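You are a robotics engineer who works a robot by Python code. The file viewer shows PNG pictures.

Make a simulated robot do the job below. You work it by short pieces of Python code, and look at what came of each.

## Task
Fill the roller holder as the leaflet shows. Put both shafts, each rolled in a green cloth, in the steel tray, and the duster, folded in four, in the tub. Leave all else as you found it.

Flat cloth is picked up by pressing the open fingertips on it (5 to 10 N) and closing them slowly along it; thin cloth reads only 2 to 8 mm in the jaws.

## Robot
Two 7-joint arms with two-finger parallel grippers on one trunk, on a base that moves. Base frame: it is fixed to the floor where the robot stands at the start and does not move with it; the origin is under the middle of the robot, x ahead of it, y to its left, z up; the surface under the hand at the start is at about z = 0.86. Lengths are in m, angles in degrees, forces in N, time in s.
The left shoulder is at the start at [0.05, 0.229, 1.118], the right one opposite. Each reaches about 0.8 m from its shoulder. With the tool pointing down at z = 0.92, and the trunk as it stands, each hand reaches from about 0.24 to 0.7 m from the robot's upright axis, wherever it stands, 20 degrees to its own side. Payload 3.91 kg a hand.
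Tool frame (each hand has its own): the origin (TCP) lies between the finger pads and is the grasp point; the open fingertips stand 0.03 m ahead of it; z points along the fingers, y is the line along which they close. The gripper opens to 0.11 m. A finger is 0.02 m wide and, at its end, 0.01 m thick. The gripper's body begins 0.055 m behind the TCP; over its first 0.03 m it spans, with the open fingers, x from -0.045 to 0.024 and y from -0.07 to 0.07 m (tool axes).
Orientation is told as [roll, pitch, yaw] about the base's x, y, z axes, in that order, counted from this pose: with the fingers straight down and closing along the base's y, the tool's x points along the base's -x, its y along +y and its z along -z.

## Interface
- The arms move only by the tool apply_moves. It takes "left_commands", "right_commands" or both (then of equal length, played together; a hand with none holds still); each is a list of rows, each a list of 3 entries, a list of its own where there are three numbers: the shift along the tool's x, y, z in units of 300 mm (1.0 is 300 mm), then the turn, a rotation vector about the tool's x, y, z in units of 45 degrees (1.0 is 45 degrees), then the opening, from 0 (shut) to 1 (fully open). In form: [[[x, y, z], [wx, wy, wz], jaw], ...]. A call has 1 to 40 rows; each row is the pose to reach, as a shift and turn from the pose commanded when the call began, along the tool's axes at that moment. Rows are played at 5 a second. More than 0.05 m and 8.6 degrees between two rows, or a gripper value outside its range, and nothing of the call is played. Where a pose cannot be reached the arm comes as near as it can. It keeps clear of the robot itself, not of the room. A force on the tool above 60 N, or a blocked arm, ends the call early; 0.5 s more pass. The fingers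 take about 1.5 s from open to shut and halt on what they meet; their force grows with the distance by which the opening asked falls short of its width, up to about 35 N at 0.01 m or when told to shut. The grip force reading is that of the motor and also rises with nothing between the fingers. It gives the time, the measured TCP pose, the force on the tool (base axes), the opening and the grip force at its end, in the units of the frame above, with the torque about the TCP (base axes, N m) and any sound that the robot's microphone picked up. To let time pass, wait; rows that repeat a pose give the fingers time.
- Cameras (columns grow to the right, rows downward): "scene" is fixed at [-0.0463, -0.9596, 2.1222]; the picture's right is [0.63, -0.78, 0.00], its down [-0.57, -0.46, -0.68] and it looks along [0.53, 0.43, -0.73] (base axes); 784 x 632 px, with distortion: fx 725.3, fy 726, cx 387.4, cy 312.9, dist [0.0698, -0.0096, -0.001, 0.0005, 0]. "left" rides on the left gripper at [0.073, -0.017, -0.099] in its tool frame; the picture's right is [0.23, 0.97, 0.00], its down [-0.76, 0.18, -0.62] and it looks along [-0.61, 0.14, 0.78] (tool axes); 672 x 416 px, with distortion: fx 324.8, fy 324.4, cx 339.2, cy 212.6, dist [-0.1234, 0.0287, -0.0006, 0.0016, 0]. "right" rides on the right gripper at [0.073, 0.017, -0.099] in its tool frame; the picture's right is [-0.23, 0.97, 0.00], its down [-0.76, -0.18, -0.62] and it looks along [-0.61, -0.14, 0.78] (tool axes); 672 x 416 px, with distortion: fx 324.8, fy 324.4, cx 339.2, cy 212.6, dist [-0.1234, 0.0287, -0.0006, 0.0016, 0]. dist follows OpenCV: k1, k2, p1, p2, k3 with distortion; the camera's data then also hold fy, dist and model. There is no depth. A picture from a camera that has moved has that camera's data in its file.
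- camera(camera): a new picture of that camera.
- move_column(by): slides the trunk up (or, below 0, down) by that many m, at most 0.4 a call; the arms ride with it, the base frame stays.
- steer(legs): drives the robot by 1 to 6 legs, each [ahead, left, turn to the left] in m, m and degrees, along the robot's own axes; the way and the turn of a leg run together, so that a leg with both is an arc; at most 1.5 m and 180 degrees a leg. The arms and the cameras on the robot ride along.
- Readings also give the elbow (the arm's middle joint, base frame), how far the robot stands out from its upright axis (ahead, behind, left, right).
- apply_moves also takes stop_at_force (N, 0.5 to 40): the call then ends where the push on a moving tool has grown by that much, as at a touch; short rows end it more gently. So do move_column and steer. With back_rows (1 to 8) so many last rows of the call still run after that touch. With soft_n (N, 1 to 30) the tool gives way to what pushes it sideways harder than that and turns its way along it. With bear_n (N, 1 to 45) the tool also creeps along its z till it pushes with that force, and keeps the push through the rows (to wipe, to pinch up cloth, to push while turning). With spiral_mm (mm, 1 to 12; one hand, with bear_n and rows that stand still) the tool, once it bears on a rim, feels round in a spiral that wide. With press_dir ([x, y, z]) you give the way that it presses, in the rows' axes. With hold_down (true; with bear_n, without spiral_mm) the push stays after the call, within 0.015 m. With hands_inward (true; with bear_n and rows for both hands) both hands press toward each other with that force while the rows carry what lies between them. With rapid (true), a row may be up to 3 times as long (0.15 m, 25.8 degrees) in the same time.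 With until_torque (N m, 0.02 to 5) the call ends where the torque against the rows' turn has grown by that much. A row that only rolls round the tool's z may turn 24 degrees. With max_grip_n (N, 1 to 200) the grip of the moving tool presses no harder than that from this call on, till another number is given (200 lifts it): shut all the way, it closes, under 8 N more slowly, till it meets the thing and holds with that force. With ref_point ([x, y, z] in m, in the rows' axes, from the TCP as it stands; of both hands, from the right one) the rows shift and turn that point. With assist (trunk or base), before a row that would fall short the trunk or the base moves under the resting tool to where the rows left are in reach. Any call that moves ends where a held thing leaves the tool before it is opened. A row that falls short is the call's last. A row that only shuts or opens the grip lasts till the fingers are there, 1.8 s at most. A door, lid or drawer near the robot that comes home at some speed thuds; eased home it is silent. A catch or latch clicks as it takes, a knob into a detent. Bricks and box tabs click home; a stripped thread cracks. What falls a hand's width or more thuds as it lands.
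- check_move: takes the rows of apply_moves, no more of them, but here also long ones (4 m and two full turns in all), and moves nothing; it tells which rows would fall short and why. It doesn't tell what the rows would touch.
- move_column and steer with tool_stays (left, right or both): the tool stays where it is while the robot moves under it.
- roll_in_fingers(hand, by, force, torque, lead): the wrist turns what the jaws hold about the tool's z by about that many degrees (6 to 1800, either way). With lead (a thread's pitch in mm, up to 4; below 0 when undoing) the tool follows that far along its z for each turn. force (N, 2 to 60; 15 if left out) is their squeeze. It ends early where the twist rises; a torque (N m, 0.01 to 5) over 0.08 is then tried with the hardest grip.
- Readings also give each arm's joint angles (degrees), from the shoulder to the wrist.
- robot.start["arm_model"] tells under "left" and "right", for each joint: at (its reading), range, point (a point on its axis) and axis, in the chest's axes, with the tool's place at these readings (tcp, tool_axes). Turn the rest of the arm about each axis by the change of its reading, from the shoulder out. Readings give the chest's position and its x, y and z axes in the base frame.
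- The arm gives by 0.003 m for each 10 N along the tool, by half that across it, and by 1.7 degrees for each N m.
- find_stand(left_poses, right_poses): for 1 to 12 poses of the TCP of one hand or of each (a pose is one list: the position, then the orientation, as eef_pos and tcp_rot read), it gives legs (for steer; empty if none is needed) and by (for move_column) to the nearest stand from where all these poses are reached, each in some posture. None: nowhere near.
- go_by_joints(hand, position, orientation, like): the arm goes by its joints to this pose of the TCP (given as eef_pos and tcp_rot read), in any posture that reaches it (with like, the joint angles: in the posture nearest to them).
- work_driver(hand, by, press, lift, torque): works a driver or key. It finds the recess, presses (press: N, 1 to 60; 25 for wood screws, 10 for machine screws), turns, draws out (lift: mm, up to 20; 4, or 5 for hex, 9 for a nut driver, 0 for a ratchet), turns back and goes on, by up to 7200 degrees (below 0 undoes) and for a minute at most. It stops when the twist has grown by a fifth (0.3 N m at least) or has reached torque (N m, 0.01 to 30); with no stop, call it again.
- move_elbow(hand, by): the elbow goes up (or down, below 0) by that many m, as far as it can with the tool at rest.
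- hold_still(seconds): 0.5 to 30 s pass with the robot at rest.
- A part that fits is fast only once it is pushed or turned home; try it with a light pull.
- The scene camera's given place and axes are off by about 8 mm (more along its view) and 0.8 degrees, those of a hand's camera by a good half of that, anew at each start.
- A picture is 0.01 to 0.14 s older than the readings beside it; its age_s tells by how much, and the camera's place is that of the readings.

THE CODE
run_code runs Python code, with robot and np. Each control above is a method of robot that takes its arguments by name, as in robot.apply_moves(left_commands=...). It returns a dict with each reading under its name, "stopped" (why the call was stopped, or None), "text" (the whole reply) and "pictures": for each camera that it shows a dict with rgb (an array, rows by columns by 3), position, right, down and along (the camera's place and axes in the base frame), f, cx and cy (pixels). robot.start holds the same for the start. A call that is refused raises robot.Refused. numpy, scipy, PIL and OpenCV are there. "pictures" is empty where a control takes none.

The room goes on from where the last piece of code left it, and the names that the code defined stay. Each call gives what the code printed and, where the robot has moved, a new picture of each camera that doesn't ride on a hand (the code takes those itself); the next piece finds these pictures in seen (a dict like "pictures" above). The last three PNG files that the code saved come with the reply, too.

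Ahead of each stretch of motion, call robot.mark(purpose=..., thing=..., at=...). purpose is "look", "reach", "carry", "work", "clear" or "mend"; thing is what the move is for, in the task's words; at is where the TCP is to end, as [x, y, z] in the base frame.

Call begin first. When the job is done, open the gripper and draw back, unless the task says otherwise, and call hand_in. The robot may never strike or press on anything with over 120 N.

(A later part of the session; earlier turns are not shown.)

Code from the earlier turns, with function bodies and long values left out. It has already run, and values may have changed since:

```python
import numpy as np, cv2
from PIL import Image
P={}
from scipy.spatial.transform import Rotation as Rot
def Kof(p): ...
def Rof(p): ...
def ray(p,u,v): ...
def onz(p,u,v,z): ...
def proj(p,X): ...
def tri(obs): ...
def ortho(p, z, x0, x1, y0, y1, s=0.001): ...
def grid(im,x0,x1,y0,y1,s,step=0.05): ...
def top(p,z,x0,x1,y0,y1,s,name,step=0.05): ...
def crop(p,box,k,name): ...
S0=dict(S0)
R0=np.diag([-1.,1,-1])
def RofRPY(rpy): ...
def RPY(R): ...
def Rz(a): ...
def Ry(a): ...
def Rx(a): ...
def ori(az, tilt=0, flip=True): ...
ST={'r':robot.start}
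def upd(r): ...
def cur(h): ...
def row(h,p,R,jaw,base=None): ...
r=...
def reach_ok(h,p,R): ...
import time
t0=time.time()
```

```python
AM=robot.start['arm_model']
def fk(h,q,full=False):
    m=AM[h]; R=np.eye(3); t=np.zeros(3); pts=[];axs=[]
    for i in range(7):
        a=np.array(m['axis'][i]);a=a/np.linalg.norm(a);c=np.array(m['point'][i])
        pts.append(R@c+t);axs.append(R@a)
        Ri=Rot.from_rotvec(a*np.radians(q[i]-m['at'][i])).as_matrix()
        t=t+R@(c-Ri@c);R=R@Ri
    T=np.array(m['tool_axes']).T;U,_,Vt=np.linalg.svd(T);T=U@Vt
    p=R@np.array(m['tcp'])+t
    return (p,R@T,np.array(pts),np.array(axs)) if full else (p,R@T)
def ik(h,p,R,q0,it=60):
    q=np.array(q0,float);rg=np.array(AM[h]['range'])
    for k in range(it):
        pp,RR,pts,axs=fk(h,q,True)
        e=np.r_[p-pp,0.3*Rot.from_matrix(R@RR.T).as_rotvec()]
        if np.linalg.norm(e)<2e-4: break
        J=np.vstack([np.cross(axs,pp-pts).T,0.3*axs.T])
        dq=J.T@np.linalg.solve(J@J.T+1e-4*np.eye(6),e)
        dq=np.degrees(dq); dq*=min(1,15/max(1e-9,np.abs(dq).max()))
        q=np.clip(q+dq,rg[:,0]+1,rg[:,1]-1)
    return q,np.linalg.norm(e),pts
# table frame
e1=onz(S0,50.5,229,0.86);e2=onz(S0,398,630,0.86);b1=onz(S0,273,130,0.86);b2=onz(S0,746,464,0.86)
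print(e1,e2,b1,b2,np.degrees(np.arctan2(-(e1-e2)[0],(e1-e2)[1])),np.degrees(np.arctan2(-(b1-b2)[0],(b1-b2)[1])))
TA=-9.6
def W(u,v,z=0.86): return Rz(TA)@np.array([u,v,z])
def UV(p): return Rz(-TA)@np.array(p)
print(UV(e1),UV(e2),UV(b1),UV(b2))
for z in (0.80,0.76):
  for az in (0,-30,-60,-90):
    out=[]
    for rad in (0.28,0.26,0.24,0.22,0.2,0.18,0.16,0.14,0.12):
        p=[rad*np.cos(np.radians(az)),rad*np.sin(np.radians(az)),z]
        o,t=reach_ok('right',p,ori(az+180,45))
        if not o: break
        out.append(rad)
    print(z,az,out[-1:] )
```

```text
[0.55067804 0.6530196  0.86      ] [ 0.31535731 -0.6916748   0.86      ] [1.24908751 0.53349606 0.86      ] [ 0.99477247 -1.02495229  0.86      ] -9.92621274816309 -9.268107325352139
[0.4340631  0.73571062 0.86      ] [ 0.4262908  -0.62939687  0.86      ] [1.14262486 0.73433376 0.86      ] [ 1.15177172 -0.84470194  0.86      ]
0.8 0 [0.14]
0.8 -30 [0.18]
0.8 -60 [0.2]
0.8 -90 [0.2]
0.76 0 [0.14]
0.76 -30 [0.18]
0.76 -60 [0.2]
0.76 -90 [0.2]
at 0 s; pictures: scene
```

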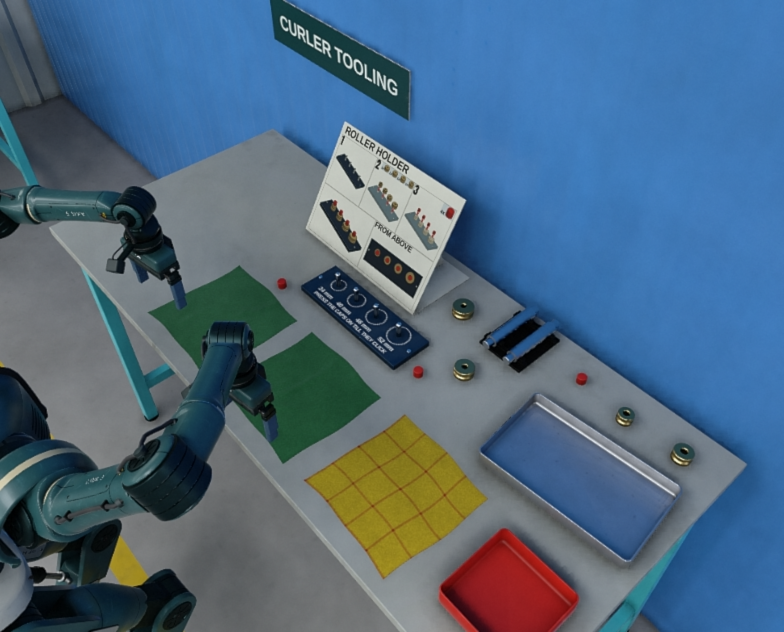

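```python
def pix_a(x,y): return 440+(x+0.5)/5-0.5, 280+(y+0.5)/5-0.5
def pix_s(x,y): return 270+(x+0.5)/5-0.5, 100+(y+0.5)/5-0.5
OB={}
for n,(x,y) in dict(r52=(118,127),r46=(123,432),r34=(931,666),r40=(1220,855)).items():
    OB[n]=onz(S0,*pix_a(x,y),0.886)
OB['cC']=onz(S0,*pix_a(711,484),0.881)
OB['cB']=onz(S0,*pix_s(741,1349),0.881)
OB['cA']=onz(S0,*pix_s(60,907),0.881)
for n,(x,y) in dict(p34=(343,926),p40=(432,1001),p46=(532,1084),p52=(644,1177)).items():
    OB[n]=onz(S0,*pix_s(x,y),0.872)
for n,(x,y) in dict(t34=(339,872),t40=(429,946),t46=(530,1030),t52=(644,1123)).items():
    b=OB['p'+n[1:]]; d=ray(S0,*pix_s(x,y)); o=S0['position']; s=((b-o)[:2]@d[:2])/(d[:2]@d[:2]); print(n,(o+s*d).round(4))
X,e=tri([(P['left'],440/2-.25,117/2-.25),(P['right'],1196/2-.25,276/2-.25)]);print(X,e); OB['cD']=X
for k,v in OB.items(): print(k,v.round(4),UV(v).round(4))
def test_stand(u0,v0,hd,tilt,dz=0):
    Rb=Rz(TA+hd);cb=W(u0,v0,1.1185+dz); sh=cb+Rb@[0.05,-0.229,0]; out={}
    for k,v in OB.items():
        az=np.degrees(np.arctan2(*(v-sh)[[1,0]])); R=ori(az,tilt)
        tip=v.copy(); tip[2]=0.875 if k[0]!='p' else 0.92
        p=tip-0.015*R[:,2]
        w=p-0.19*R[:,2]; out[k]=round(float(np.linalg.norm(w-sh)),3)
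    return out
for st in [(0.2,-0.40,60,35),(0.2,-0.40,60,40),(0.21,-0.40,65,40),(0.2,-0.42,70,40),(0.19,-0.42,70,45)]:
    print(st,test_stand(*st))
```

```text
t34 [ 0.8592 -0.0778  0.9086]
t40 [ 0.8477 -0.1446  0.9093]
t46 [ 0.8357 -0.216   0.9087]
t52 [ 0.8232 -0.2928  0.9089]
[ 0.49441351 -0.04335692  0.86875005] [array([ 0.8, -1.8]), array([-0.5,  1.8])]
r52 [ 0.9827 -0.3614  0.886 ] [ 1.0292 -0.1925  0.886 ]
r46 [ 0.833  -0.4677  0.886 ] [ 0.8993 -0.3223  0.886 ]
r34 [ 0.9392 -0.7943  0.886 ] [ 1.0585 -0.6265  0.886 ]
r40 [ 0.9272 -0.9208  0.886 ] [ 1.0678 -0.7533  0.886 ]
cC [ 0.9714 -0.6784  0.881 ] [ 1.0709 -0.5069  0.881 ]
cB [ 0.7654 -0.3924  0.881 ] [ 0.8201 -0.2593  0.881 ]
cA [0.7763 0.0317 0.881 ] [0.7601 0.1607 0.881 ]
p34 [ 0.8593 -0.0778  0.872 ] [0.8603 0.0666 0.872 ]
p40 [ 0.8478 -0.1447  0.872 ] [ 0.8601 -0.0013  0.872 ]
p46 [ 0.8361 -0.2164  0.872 ] [ 0.8604 -0.0739  0.872 ]
p52 [ 0.8234 -0.2931  0.872 ] [ 0.8608 -0.1517  0.872 ]
cD [ 0.4944 -0.0434  0.8688] [0.4947 0.0397 0.8688]
(0.2, -0.4, 60, 35) {'r52': 0.555, 'r46': 0.389, 'r34': 0.542, 'r40': 0.591, 'cC': 0.536, 'cB': 0.341, 'cA': 0.603, 'p34': 0.576, 'p40': 0.525, 'p46': 0.474, 'p52': 0.425, 'cD': 0.405}
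(0.2, -0.4, 60, 40) {'r52': 0.542, 'r46': 0.377, 'r34': 0.529, 'r40': 0.578, 'cC': 0.524, 'cB': 0.33, 'cA': 0.591, 'p34': 0.563, 'p40': 0.511, 'p46': 0.461, 'p52': 0.412, 'cD': 0.394}
(0.21, -0.4, 65, 40) {'r52': 0.52, 'r46': 0.357, 'r34': 0.52, 'r40': 0.573, 'cC': 0.51, 'cB': 0.308, 'cA': 0.566, 'p34': 0.538, 'p40': 0.487, 'p46': 0.436, 'p52': 0.388, 'cD': 0.373}
(0.2, -0.42, 70, 40) {'r52': 0.526, 'r46': 0.363, 'r34': 0.526, 'r40': 0.578, 'cC': 0.517, 'cB': 0.313, 'cA': 0.569, 'p34': 0.542, 'p40': 0.491, 'p46': 0.441, 'p52': 0.393, 'cD': 0.373}
(0.19, -0.42, 70, 45) {'r52': 0.524, 'r46': 0.363, 'r34': 0.524, 'r40': 0.576, 'cC': 0.516, 'cB': 0.313, 'cA': 0.563, 'p34': 0.536, 'p40': 0.486, 'p46': 0.437, 'p52': 0.39, 'cD': 0.365}
at 0 s; pictures: none, as the robot has not moved
```

```python
def base_pose():
    r=ST['r']; c=np.array(r['chest position']); ax=np.array(r['chest axes'])
    return c,np.degrees(np.arctan2(ax[0][1],ax[0][0]))
def leg_to(u,v,hd):
    c,h=base_pose(); D=Rz(-h)@(W(u,v,0)-[c[0],c[1],0]); th=TA+hd-h
    k=1 if abs(th)<1e-3 else np.radians(th/2)/np.sin(np.radians(th/2))
    d=Rz(-th/2)@D*k
    return [float(d[0]),float(d[1]),float(th)]
lg=leg_to(0.195,-0.41,65);print(lg)
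robot.mark(purpose='reach',thing='rollers',at=list(map(float,W(0.618,-0.178,1.045))))
r=upd(robot.steer(legs=[lg]));print(r['text'])
c,h=base_pose();print(UV(c),h-TA)
```

```text
[-0.09712388890189018, -0.4621959955879032, 55.4]
t: 4.7
left_eef_pos: [0.3411, -0.0042, 1.085]
left_tcp_rot: [0.4, -0.2, 55.6]
left_contact_force: [-0.5, -0.1, 0.1]
left_ft_torque: [0.02, -0.06, -0.01]
left_opening: 0.11
left_gripper_force: 0.1
left_joint angles: [111.4, 20.5, -91.9, 82.7, -71.0, 98.3, -116.8]
left_elbow: [0.0461, 0.015, 1.226]
right_eef_pos: [0.575, -0.274, 1.0453]
right_tcp_rot: [0.4, 0.2, 56.0]
right_contact_force: [-0.1, 0.4, -0.1]
right_ft_torque: [-0.05, -0.02, 0.01]
right_opening: 0.11
right_gripper_force: 0.0
right_joint angles: [-23.1, 132.2, 28.2, 115.1, -54.6, 73.4, -141.7]
right_elbow: [0.5832, -0.566, 1.3102]
trunk travel left (down, up): [-0.338, 0.165]
robot x, y, heading: [0.1211, -0.4345, 55.7]
stands out: [0.52, 0.3, 0.38, 0.53]
chest position: [0.1245, -0.4349, 1.1185]
chest axes: [[0.5645, 0.8255, 0.0], [-0.8255, 0.5645, -0.0002], [-0.0002, 0.0001, 1.0]]
[ 0.19528423 -0.40804697  1.1185    ] 65.23458706911417
at 5 s; pictures: scene
```

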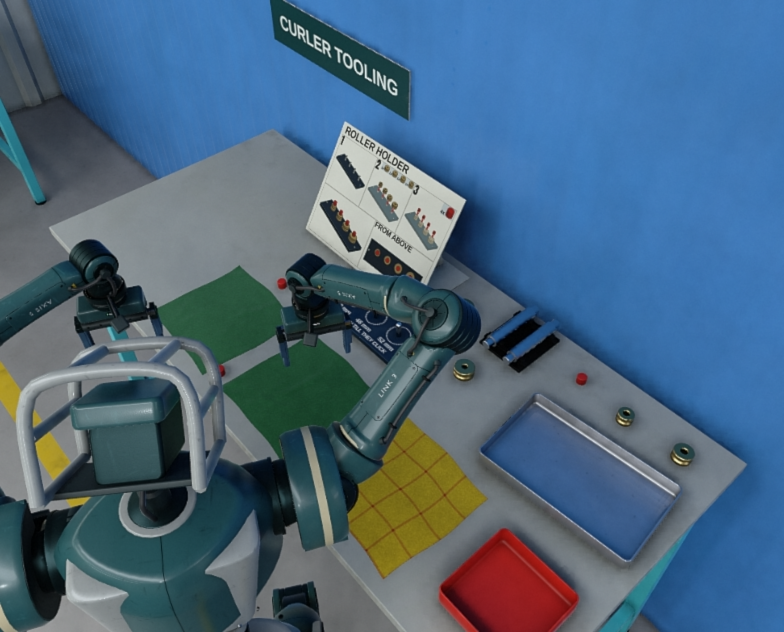

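```python
def PR(az,tilt,spin): return Rz(az)@Ry(-tilt)@Rz(spin)@R0
def plan(p0,R0_,j0,wps,win=2.0):
    # wps: list of dict(p,R or Rf(s),j,v (m/row),w (deg/row)); returns list of (p,R,j) rows
    dt=0.1; Ps=[np.array(p0)];Rs=[R0_];Js=[j0]
    for w in wps:
        pa,Ra,ja=Ps[-1],Rs[-1],Js[-1]
        pb=np.array(w.get('p',pa),float); jb=w.get('j',ja)
        if 'Rf' in w: f=w['Rf']
        else:
            Rb=w.get('R',Ra); rv=Rot.from_matrix(Rb@Ra.T).as_rotvec(); f=lambda s,rv=rv,Ra=Ra: Rot.from_rotvec(rv*s).as_matrix()@Ra
        ss=np.linspace(0,1,21); Rr=Rot.from_matrix([f(s) for s in ss]); ang=np.degrees((Rr[1:]*Rr[:-1].inv()).magnitude()).max()*20
        n=max(np.linalg.norm(pb-pa)/w.get('v',0.042),ang/w.get('w',7.8),w.get('n',0),0.1)
        m=int(np.ceil(n/dt))
        for s in np.arange(1,m+1)/m:
            Ps.append(pa+(pb-pa)*s);Rs.append(f(s));Js.append(ja+(jb-ja)*s)
    Q=Rot.from_matrix(Rs).as_quat()
    for i in range(1,len(Q)):
        if Q[i]@Q[i-1]<0: Q[i]*=-1
    A=np.c_[np.array(Ps),Q,Js]; k=max(1,int(round(win/dt)))
    A=np.vstack([np.repeat(A[:1],k-1,0),A,np.repeat(A[-1:],k-1,0)])
    A=np.stack([np.convolve(A[:,i],np.ones(k)/k,'valid') for i in range(8)],1)
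    n=int(np.ceil((len(A)-1)*dt-1e-6)); idx=np.linspace(0,len(A)-1,n+1)[1:]
    A=np.stack([np.interp(idx,np.arange(len(A)),A[:,i]) for i in range(8)],1)
    return [(a[:3],Rot.from_quat(a[3:7]).as_matrix(),a[7]) for a in A]
JAW={'left':1.0,'right':1.0}
def mkrows(h,tr,base=None): return [row(h,p,R,j,base) for p,R,j in tr]
def brief(r,h='right'):
    s='t %.1f stop=%s | '%(r['t'],r['stopped'])
    for hh in ([h] if isinstance(h,str) else h):
        s+='%s pos %s rot %s F %s T %s open %s grip %s q %s elbow %s\n'%(hh,r[hh+'_eef_pos'],r[hh+'_tcp_rot'],r[hh+'_contact_force'],r[hh+'_ft_torque'],r[hh+'_opening'],r[hh+'_gripper_force'],r[hh+'_joint angles'],r[hh+'_elbow'])
    std={'t','trunk travel left (down, up)','robot x, y, heading','stands out','chest position','chest axes'}
    for l in r['text'].split('\n'):
        k=l.split(':')[0]
        if k in std or any(k==a+b for a in('left_','right_') for b in('eef_pos','tcp_rot','contact_force','ft_torque','opening','gripper_force','joint angles','elbow')): continue
        s+=l+'\n'
    print(s.strip())
def check(h,wps,win=2.0):
    p,R=cur(h); tr=plan(p,R,JAW[h],wps,win)
    t2=tr if len(tr)<=40 else [tr[i] for i in np.linspace(0,len(tr)-1,40).round().astype(int)]
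    r=robot.check_move(**{h+'_commands':mkrows(h,t2)}); print(len(tr),'rows:',r['text']); return r
def go(h,wps,win=2.0,quiet=False,**kw):
    p,R=cur(h); tr=plan(p,R,JAW[h],wps,win); base=None
    while tr:
        part,tr=tr[:40],tr[40:]
        r=upd(robot.apply_moves(**{h+'_commands':mkrows(h,part)},**kw)); JAW[h]=float(part[-1][2])
        if r['stopped']: break
    if not quiet: brief(r,h)
    return r
def mark(purpose,thing,at): robot.mark(purpose=purpose,thing=thing,at=[float(x) for x in at])
def shoulder(h='right'):
    c,hd=base_pose(); return c+Rz(hd)@[0.05,-0.229 if h=='right' else 0.229,0]
def azto(p,h='right'): d=np.array(p)-shoulder(h); return float(np.degrees(np.arctan2(d[1],d[0])))
def hdir(az): return np.array([np.cos(np.radians(az)),np.sin(np.radians(az)),0])
TILT=38
az=azto(OB['r34']);print(az)
hov=np.r_[OB['r34'][:2],0.98]-0.03*hdir(az)
f=lambda s: PR(56+(az-56)*s,TILT*s,-180*s)
wp=[dict(p=hov,Rf=f,j=0.066/0.11)]
check('right',wp)
c,hd=base_pose()
q=np.array(ST['r']['right_joint angles'])
for p,R,j in plan(*cur('right'),1,wp)[2::3]:
    q,e,pts=ik('right',Rz(-hd)@(p-c),Rz(-hd)@R,q); print(q.round(),round(e,4),(c+Rz(hd)@pts[3]).round(2))
```

```text
-24.427797461602133
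36 rows: right hand would fall short: row 25 (row 25: joint 7 at its end (1 is at the shoulder); short by 0.011 m and 211.0 degrees; another posture of the arm reaches the last pose; with assist the robot looks for a place from which the rows are in reach)
[ -15.  127.   20.  119.  -59.   73. -129.] 0.0001 [ 0.58 -0.6   1.3 ]
[  -0.  120.    5.  122.  -65.   74. -111.] 0.0 [ 0.57 -0.66  1.28]
[ 18. 118. -14. 123. -71.  74. -94.] 0.0 [ 0.56 -0.7   1.26]
[ 30. 123. -31. 123. -72.  68. -81.] 0.0 [ 0.52 -0.73  1.27]
[ 34. 129. -43. 121. -74.  61. -67.] 0.0 [ 0.5  -0.74  1.28]
[ 36. 132. -51. 118. -75.  54. -52.] 0.0002 [ 0.48 -0.75  1.29]
[ 36. 134. -58. 113. -75.  48. -36.] 0.0001 [ 0.47 -0.75  1.29]
[ 34. 134. -63. 107. -76.  43. -19.] 0.0001 [ 0.47 -0.74  1.29]
[ 32. 133. -67. 100. -76.  38.  -1.] 0.0001 [ 0.48 -0.74  1.29]
[ 29. 131. -71.  92. -76.  34.  17.] 0.0 [ 0.5  -0.73  1.29]
[ 26. 126. -73.  82. -75.  31.  36.] 0.0 [ 0.52 -0.73  1.27]
[ 23. 123. -74.  75. -74.  30.  47.] 0.0001 [ 0.53 -0.72  1.26]
at 5 s; pictures: scene
```

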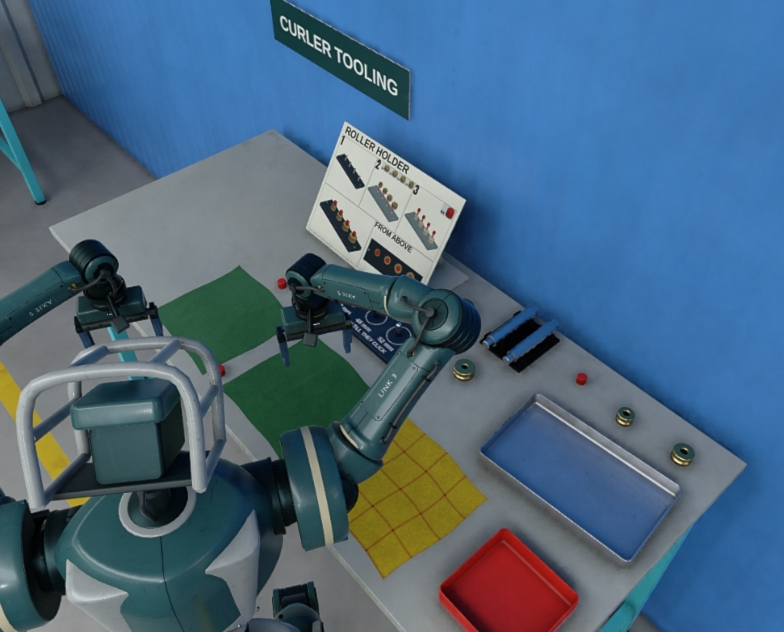

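```python
def mkrows(h,tr,base=None):
    rows=[row(h,p,R,j,base) for p,R,j in tr]; prev=np.zeros(3)
    for r_ in rows:
        v=np.array(r_[1]); n=np.linalg.norm(v)
        if n>1e-6:
            alt=v*(1-8/n)
            if np.linalg.norm(alt-prev)<np.linalg.norm(v-prev): v=alt
        r_[1]=list(map(float,v)); prev=v
    return rows
r=check('right',wp)
if 'fall short' not in r['text'] or 'would fall short: row' not in r['text']:
    mark('reach','34 mm roller',hov)
    r=go('right',wp)
    print(r['pictures'].keys())
    def cam(h='right',n=3):
        ps=[robot.camera(camera=h)['pictures'][h] for i in range(n)]
        p=dict(ps[-1]); p['rgb']=np.clip(np.mean([q['rgb'] for q in ps],0)+0.5,0,255).astype('u1'); return p
    def show(p,name='h.png',k=2): Image.fromarray(p['rgb']).resize((int(p['rgb'].shape[1]*k),int(p['rgb'].shape[0]*k)),Image.BICUBIC).save(name)
    H1=cam(); show(H1)
    x,y=OB['r34'][:2]; top(H1,0.886,x-0.05,x+0.05,y-0.05,y+0.05,0.000125,'t.png',0.01)
```

```text
36 rows: every row is in reach
t 12.3 stop=None | right pos [0.9125, -0.7821, 0.9794] rot [0.1, 37.9, 155.8] F [-0.5, 0.8, 0.9] T [-0.05, 0.01, -0.05] open 0.0668 grip 0.0 q [11.9, 124.5, -73.1, 74.5, -59.7, 23.7, 41.2] elbow [0.5468, -0.6959, 1.276]
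right joints allow a turn about the tool's z of: [220.0, -220.0]
dict_keys([])
at 12 s; pictures: scene, h.png, t.png
```

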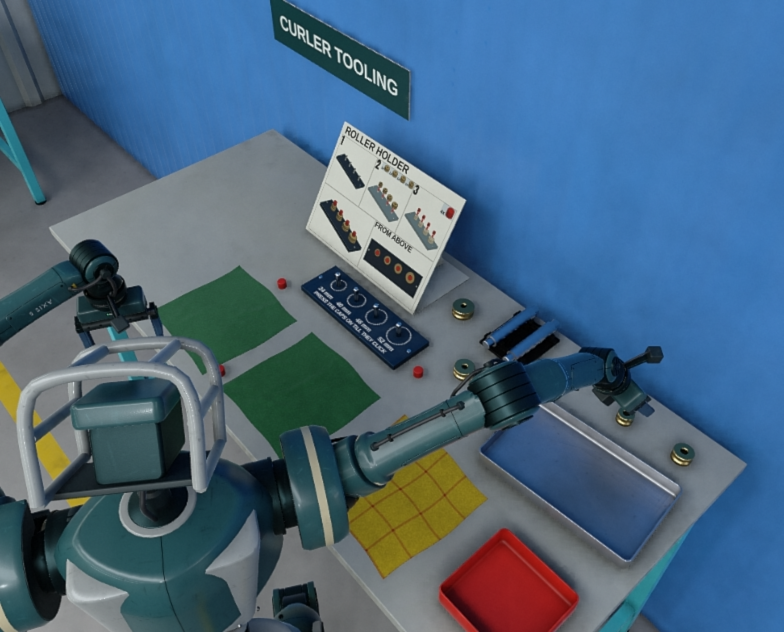

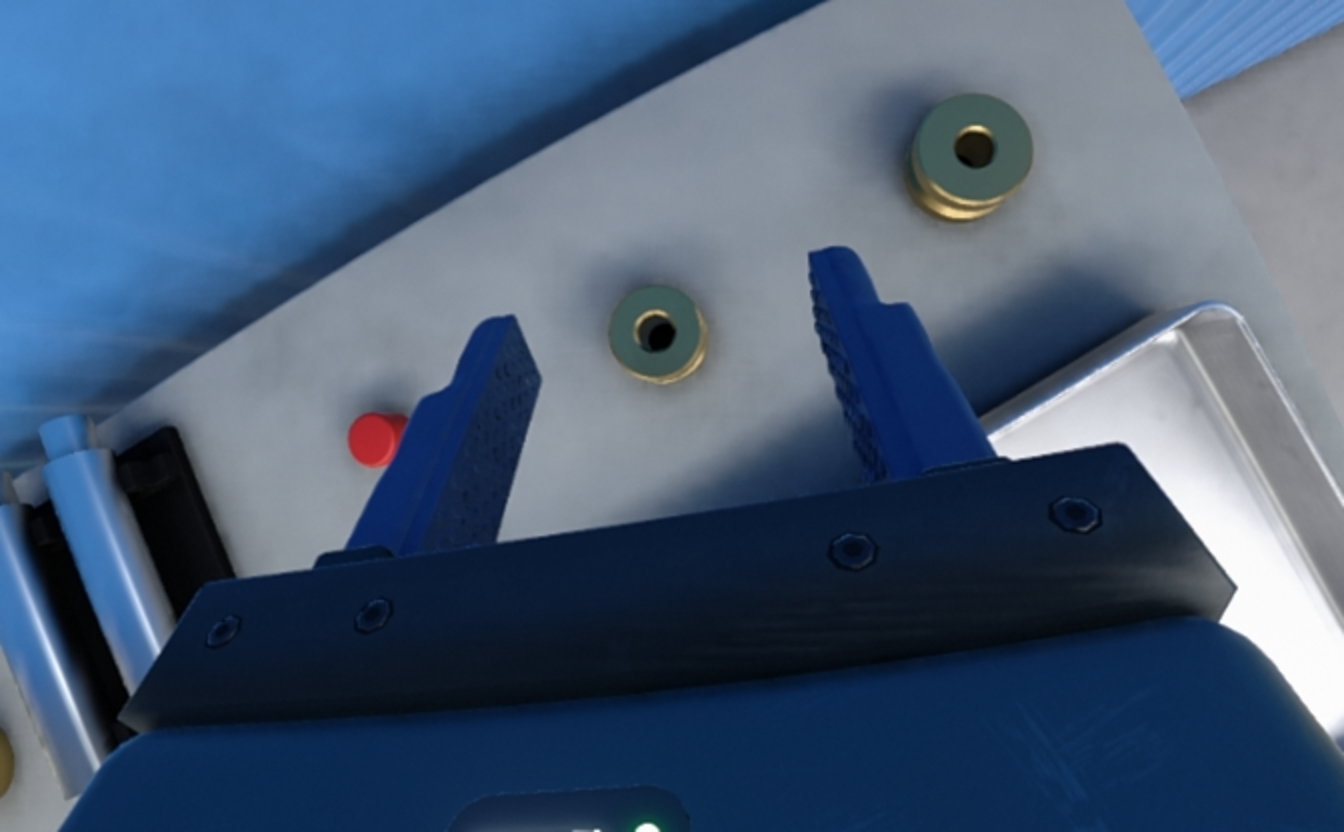

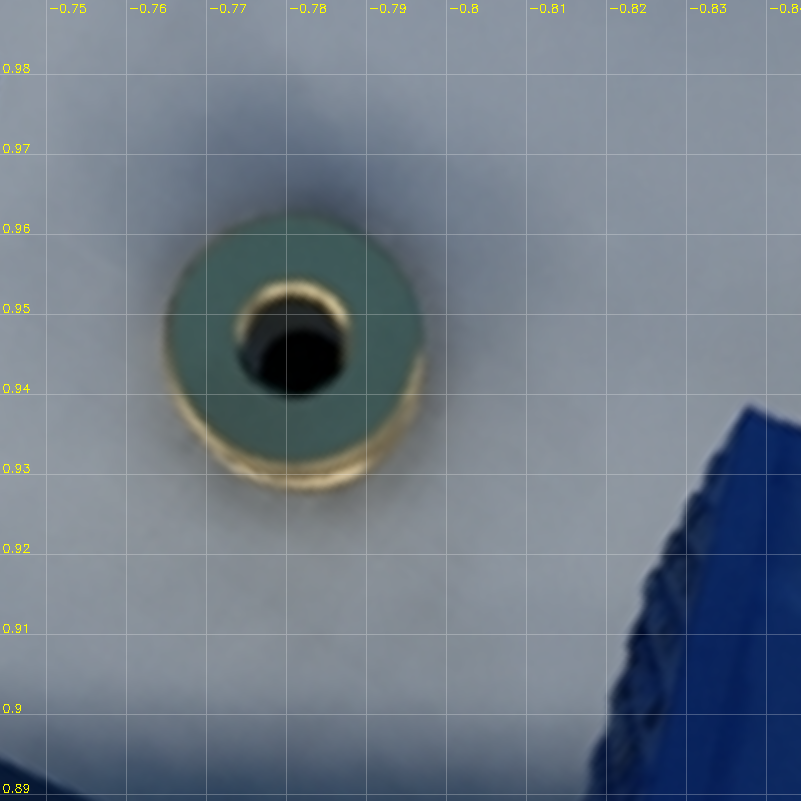

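```python
def camtool(p,pos,R):
    q=dict(p); q['position']=R.T@(np.array(p['position'])-pos)
    for k in('right','down','along'): q[k]=R.T@np.array(p[k])
    return q
CT=camtool(H1,*cur('right')); print({k:np.round(CT[k],4) for k in('position','right','down','along')})
def overlay(p,ct,op,name,box=(190,90,490,290),k=5):
    im=np.array(Image.fromarray(p['rgb']).crop(box).resize(((box[2]-box[0])*k,(box[3]-box[1])*k),Image.BICUBIC))
    im=np.clip(255*(im/255.)**0.7,0,255).astype('u1')
    for s in(-1,1):
        pts=proj(ct,[[0.01,s*op/2,-0.03],[0.01,s*op/2,0.03],[-0.01,s*op/2,0.03],[-0.01,s*op/2,-0.03]])
        pts=((pts-box[:2]+0.5)*k-0.5).round().astype(np.int32); cv2.polylines(im,[pts],False,(255,255,0),1); print(pts[1:3].tolist())
    Image.fromarray(im).save(name)
overlay(H1,CT,0.0668,'a.png')
overlay(P['right'],CT,0.11,'b.png')
```

```text
{'position': array([ 0.0736,  0.0181, -0.0991]), 'right': array([-0.227 ,  0.9739, -0.    ]), 'down': array([-0.7621, -0.1776, -0.6226]), 'along': array([-0.6064, -0.1413,  0.7825])}
[[357, 366], [431, 539]]
[[1091, 211], [1113, 406]]
[[146, 414], [232, 579]]
[[1343, 162], [1346, 363]]
at 12 s; pictures: a.png, b.png
```

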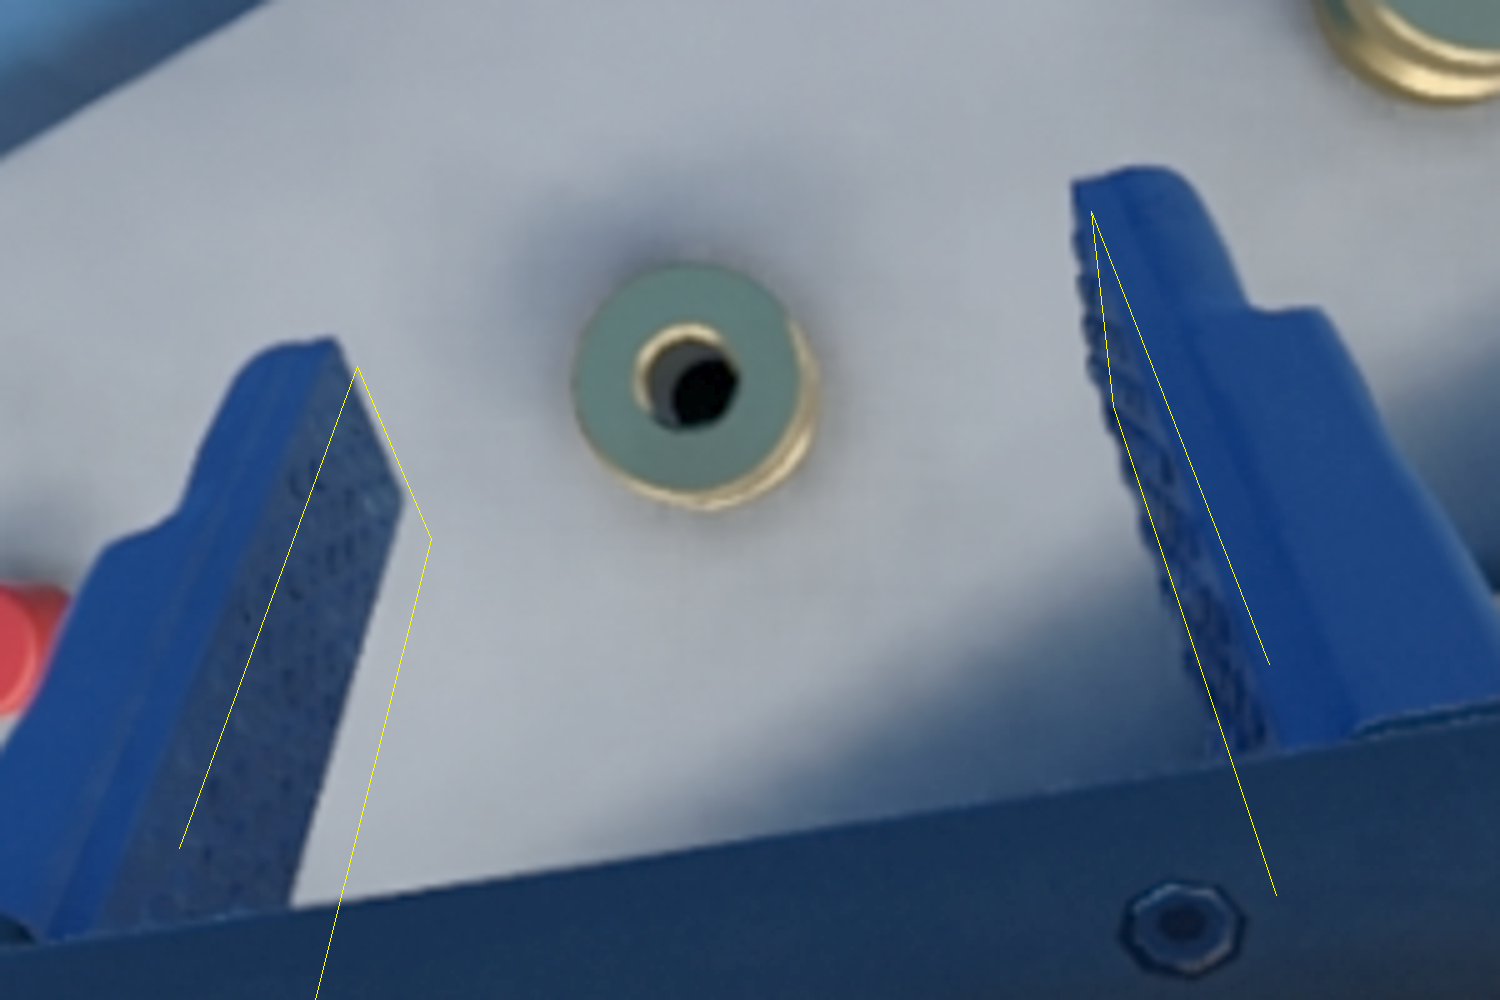

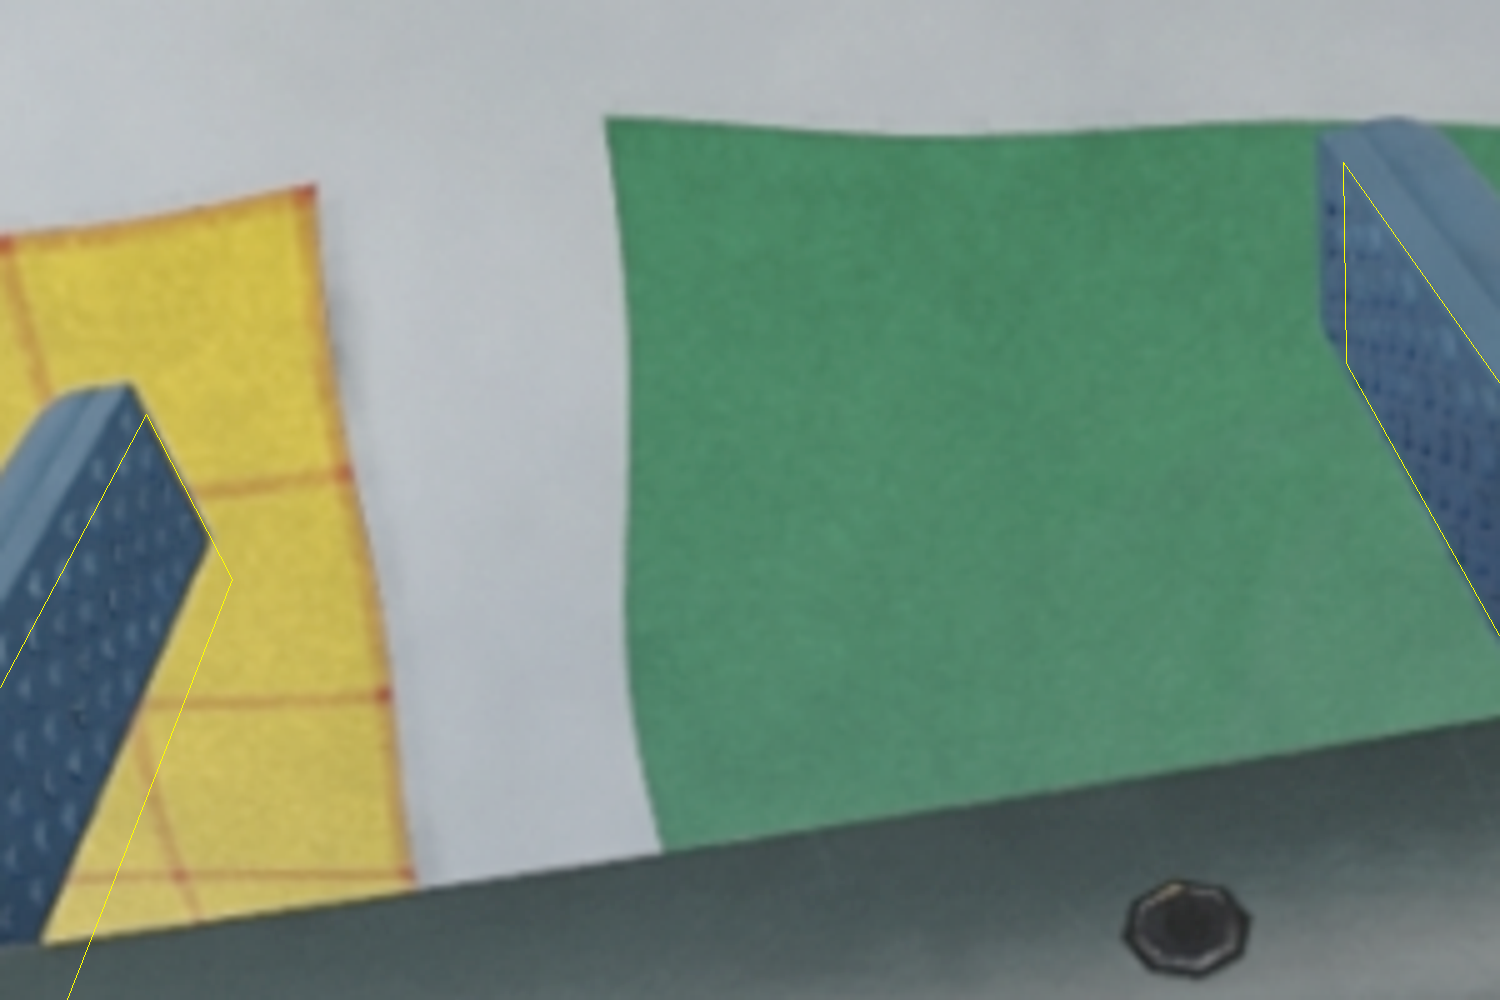

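```python
from scipy.optimize import least_squares
NOM={'right':dict(CT),'left':dict(CT)}
NOM['right']['position']=np.array([0.0733,0.0171,-0.099])
NOM['right'].update(right=np.array([-0.227,0.9739,0]),down=np.array([-0.7621,-0.1776,-0.6226]),along=np.array([-0.6064,-0.1413,0.7825]))
NOM['left'].update(position=np.array([0.0733,-0.0171,-0.099]),right=np.array([0.227,0.9739,0]),down=np.array([-0.7621,0.1776,-0.6226]),along=np.array([-0.6064,0.1413,0.7825]))
def corr(p,c):
    R=Rof(p); q=dict(p); q['position']=np.array(p['position'])+R@c[:3]
    R2=R@Rot.from_rotvec(c[3:6]).as_matrix(); q['right'],q['down'],q['along']=R2.T; return q
def toolof(p,h='right'):
    R=Rof(p)@Rof(NOM[h]).T; return np.array(p['position'])-R@NOM[h]['position'],R
def px(x,y,box=(190,90),k=5): return np.array([box[0]+(x+.5)/k-.5,box[1]+(y+.5)/k-.5])
obs=[((1,-1,0.066),px(333,338)),((-1,-1,0.066),px(405,495)),((1,1,0.066),px(1072,183)),((1,-1,0.11),px(130,384)),((-1,-1,0.11),px(212,537)),((1,1,0.11),px(1318,135)),((-1,1,0.11),px(1322,320))]
def res(c):
    q=corr(NOM['right'],c); r=[]
    for (a,s,op),uv in obs: r+=list((proj(q,[a*c[6],s*(op/2+c[7]),0.03])[0]-uv)/0.5)
    return np.r_[r,c[:3]/0.003,c[3:6]/np.radians(0.3),(c[6]-0.01)/0.001,c[7]/0.0004]
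s=least_squares(res,np.r_[np.zeros(6),0.01,0]); print(s.x[:3]*1000,np.degrees(s.x[3:6]),s.x[6:],np.round(s.fun[:14]*0.5,1))
CC={'right':s.x[:6],'left':np.zeros(6)}
def cam(h='right',n=3):
    ps=[robot.camera(camera=h)['pictures'][h] for i in range(n)]
    p=dict(ps[-1]); p['rgb']=np.clip(np.mean([q['rgb'] for q in ps],0)+0.5,0,255).astype('u1')
    if h=='scene': return p
    tp=toolof(p,h); q=corr(p,CC[h]); q['raw']=p; q['tool']=tp; return q
H1=cam(); print(H1['tool'][0],RPY(H1['tool'][1]),hov,az)
def fitcirc(p,z,c,rad,band=0.004,s=0.0001,feat=None,nang=120):
    # strongest edge along rays round c, robust circle fit, on the plane z
    L=rad+band+0.004
    im=ortho(p,z,c[0]-L,c[0]+L,c[1]-L,c[1]+L,s).astype('f4')
    F=feat(im) if feat else im
    F=cv2.GaussianBlur(F,(0,0),2)
    rs=np.arange(rad-band,rad+band,s); an=np.linspace(0,2*np.pi,nang,endpoint=False)
    X=np.outer(np.cos(an),rs);Y=np.outer(np.sin(an),rs)
    pol=cv2.remap(F,((L-Y)/s).astype('f4'),((L-X)/s).astype('f4'),cv2.INTER_LINEAR)
    g=-np.gradient(pol,axis=1) if pol.ndim==2 else np.linalg.norm(np.gradient(pol,axis=1),axis=2)
    rr=rs[g.argmax(1)]; pts=np.c_[rr*np.cos(an),rr*np.sin(an)]
    f=least_squares(lambda a:(np.linalg.norm(pts-a[:2],axis=1)-a[2])/0.0002,[0,0,rad],loss='cauchy',x_scale=0.001)
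    return np.r_[np.array(c[:2])+f.x[:2],z],f.x[2],float((np.abs(f.fun)<2).mean())
teal=lambda im: im[...,1]-im[...,0]
red=lambda im: im[...,0]-0.5*(im[...,1]+im[...,2])
for z in(0.882,0.886,0.89):
    c=onz(H1,*px(685,375,),z); print(fitcirc(H1,z,c,0.016,0.003,feat=teal))
    c=onz(H1,487,73.5,z); print(fitcirc(H1,z,c,0.019,0.003,feat=teal))
```

```text
[ 3.01237152  2.94344179 -3.20369621] [-0.18743624  0.04532091 -0.18295331] [0.00931806 0.0010238 ] [ 1.1 -0.2  0.4  0.3 -0.8 -0.  -0.3  0.1 -0.8 -0.   0.2 -0.1  0.3  0. ]
[ 0.91226867 -0.78308586  0.9796303 ] [9.92453993e-02 3.78997017e+01 1.55798460e+02] [ 0.91187674 -0.78184405  0.98      ] -24.427797461602133
(array([ 0.94323137, -0.78130844,  0.882     ]), np.float64(0.01572034656820204), 0.8583333333333333)
(array([ 0.93223366, -0.90628116,  0.882     ]), np.float64(0.01872168433166591), 0.6666666666666666)
(array([ 0.94243262, -0.78162722,  0.886     ]), np.float64(0.015422150840228214), 0.8833333333333333)
(array([ 0.93163101, -0.9043999 ,  0.886     ]), np.float64(0.018344342568702092), 0.6916666666666667)
(array([ 0.9416035 , -0.78193511,  0.89      ]), np.float64(0.01514945648754057), 0.8833333333333333)
(array([ 0.93124952, -0.90221295,  0.89      ]), np.float64(0.018234756132784715), 0.6333333333333333)
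at 12 s; pictures: none, as the robot has not moved
```

```python
c34=np.array([0.9435,-0.7812,0.88])
g=np.r_[c34[:2],0.893]-0.0105*hdir(az)
mark('reach','34 mm roller',g)
R=PR(az,TILT,-180)
go('right',[dict(p=g+[0,0,0.02],R=R,v=0.025)],quiet=True)
go('right',[dict(p=g,R=R,v=0.01)],stop_at_force=5)
H2=cam(); show(H2); print(H2['tool'][0])
for z in(0.876,0.88,0.884,0.888):
    a=fitcirc(H1,z,onz(H1,*px(685,375,),z),0.016,0.003,feat=teal); print(a)
    print('   ',fitcirc(H2,z,a[0],0.016,0.003,feat=teal))
```

```text
t 15.0 stop=None | right pos [0.9339, -0.7766, 0.8924] rot [-0.5, 38.0, 155.3] F [0.2, 0.8, 0.9] T [-0.05, 0.07, -0.08] open 0.0668 grip 0.2 q [2.1, 112.1, -69.5, 66.4, -63.3, 16.9, 47.9] elbow [0.5871, -0.6859, 1.2182]
right joints allow a turn about the tool's z of: [220.0, -220.0]
[ 0.93364243 -0.77754643  0.89258486]
(array([ 0.94441112, -0.78086306,  0.876     ]), np.float64(0.016151024556841764), 0.875)
    (array([ 0.94386921, -0.78199969,  0.876     ]), np.float64(0.016423879365328662), 0.975)
(array([ 0.94364369, -0.78115709,  0.88      ]), np.float64(0.015857509243008223), 0.8666666666666667)
    (array([ 0.9431722 , -0.78232265,  0.88      ]), np.float64(0.015967176019259625), 0.975)
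(array([ 0.94280916, -0.781453  ,  0.884     ]), np.float64(0.015573096349100504), 0.8666666666666667)
    (array([ 0.94247012, -0.78266427,  0.884     ]), np.float64(0.015498456549486882), 0.975)
(array([ 0.94200924, -0.78175308,  0.888     ]), np.float64(0.015268226327621662), 0.8666666666666667)
    (array([ 0.94176112, -0.78299426,  0.888     ]), np.float64(0.015038940817817023), 0.975)
at 15 s; pictures: scene, h.png
```

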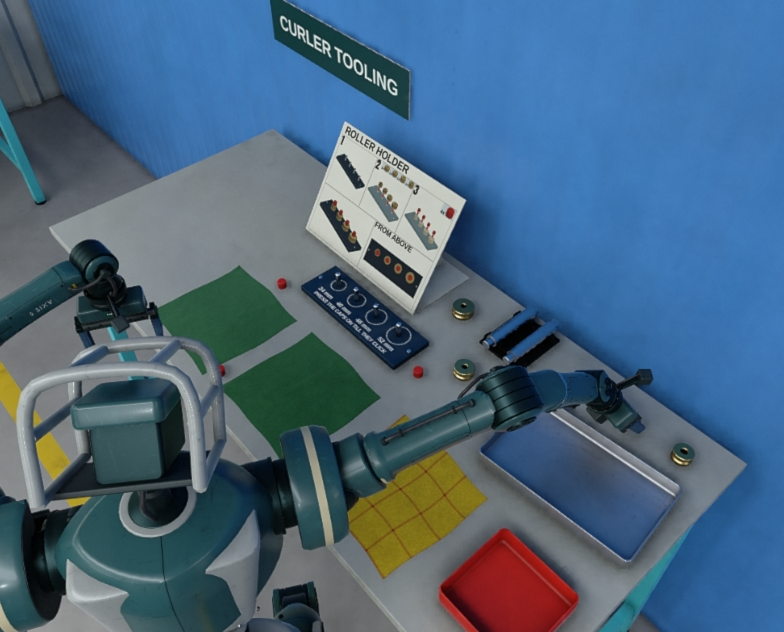

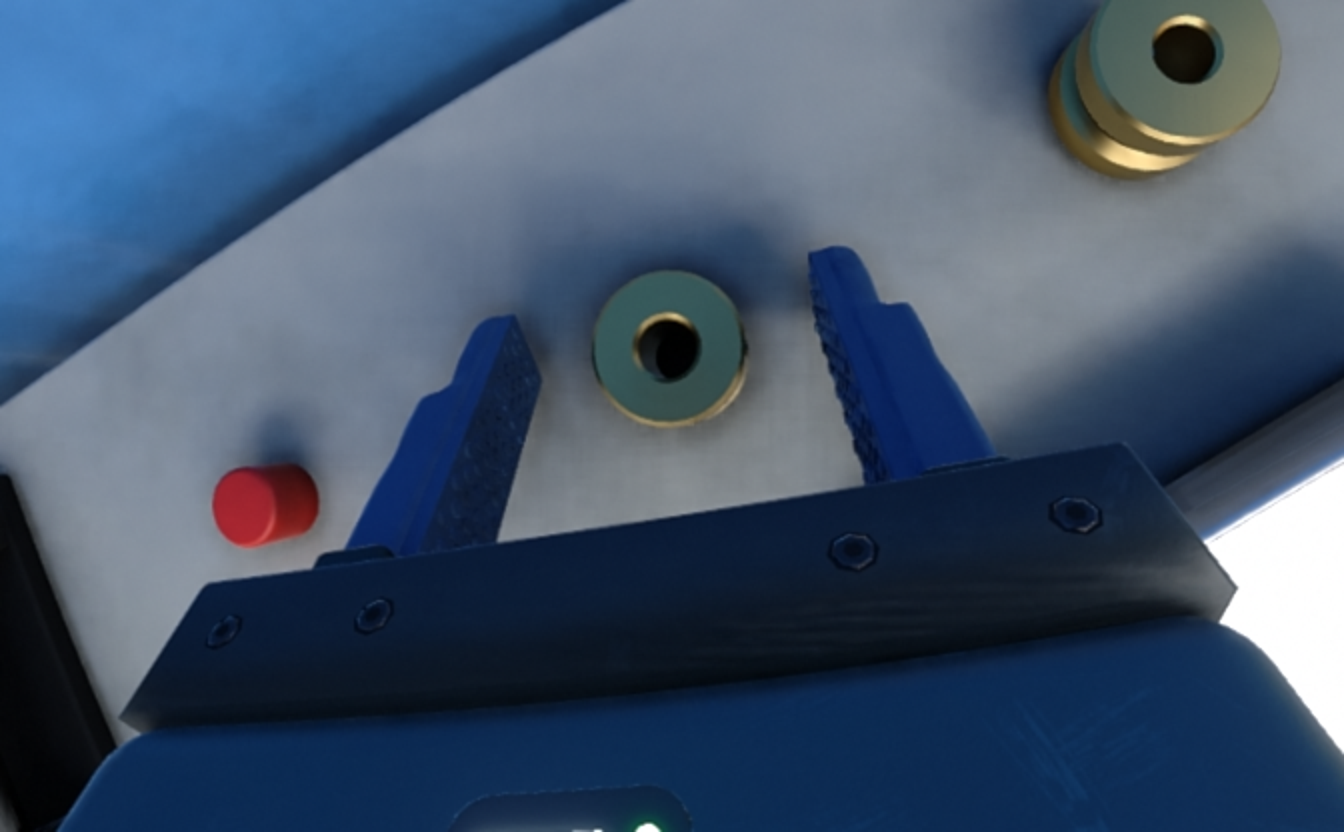

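```python
def grip(h,j,n=1,**kw):
    r=upd(robot.apply_moves(**{h+'_commands':[[[0,0,0],[0,0,0],float(j)]]*n},**kw)); JAW[h]=float(j); brief(r,h); return r
mark('reach','34 mm roller',g)
grip('right',0)
H3=cam()
a=fitcirc(H3,0.882,c34,0.016,0.003,feat=teal); tp,tR=H3['tool']; held=tR.T@(a[0]-tp); print(a,held)
pin=OB['p34']+[0,0.008,0]; azp=azto(pin); print(azp)
hov=np.r_[pin[:2],0.965]-0.055*hdir(azp)
p0=cur('right')[0]
wp=[dict(p=p0+[0,0,0.05]-0.005*hdir(az),v=0.03),
    dict(p=[0.87,-0.62,0.99],R=PR(-8,TILT,180)),
    dict(p=[0.80,-0.25,0.99],R=PR(30,TILT,180)),
    dict(p=hov,R=PR(azp,TILT,180),v=0.03)]
r=check('right',wp)
if 'every row' in r['text'] and 0.028<ST['r']['right_opening']<0.037:
    mark('carry','34 mm roller',hov)
    go('right',wp,win=3)
    H4=cam(); show(H4)
    top(H4,0.905,pin[0]-0.09,pin[0]+0.04,pin[1]-0.16,pin[1]+0.04,0.000125,'t.png',0.01)
```

```text
t 16.0 stop=None | right pos [0.9339, -0.7768, 0.8927] rot [-0.5, 38.0, 155.2] F [0.2, 0.3, 0.9] T [-0.03, 0.06, -0.06] open 0.0333 grip 34.8 q [2.1, 112.1, -69.5, 66.4, -63.3, 16.9, 47.9] elbow [0.5871, -0.6859, 1.2182]
left_mean force: [-0.26, 0.07, 0.1]
right_mean force: [0.02, 0.64, 0.89]
right joints allow a turn about the tool's z of: [220.0, -220.0]
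(array([ 0.942993  , -0.78205572,  0.882     ]), np.float64(0.015746575500217283), 0.9583333333333334) [0.00142283 0.00010841 0.01493581]
41.22614572638609
22 rows: every row is in reach
t 21.2 stop=None | right pos [0.8194, -0.1045, 0.962] rot [0.5, 37.8, -138.8] F [-1.0, 0.0, -0.5] T [-0.05, -0.03, -0.04] open 0.0333 grip 35.4 q [-60.2, 143.5, 31.4, 71.6, -82.8, 34.4, 49.5] elbow [0.6168, -0.4331, 1.2299]
right joints allow a turn about the tool's z of: [120.0, -220.0]
at 21 s; pictures: scene, h.png, t.png
```

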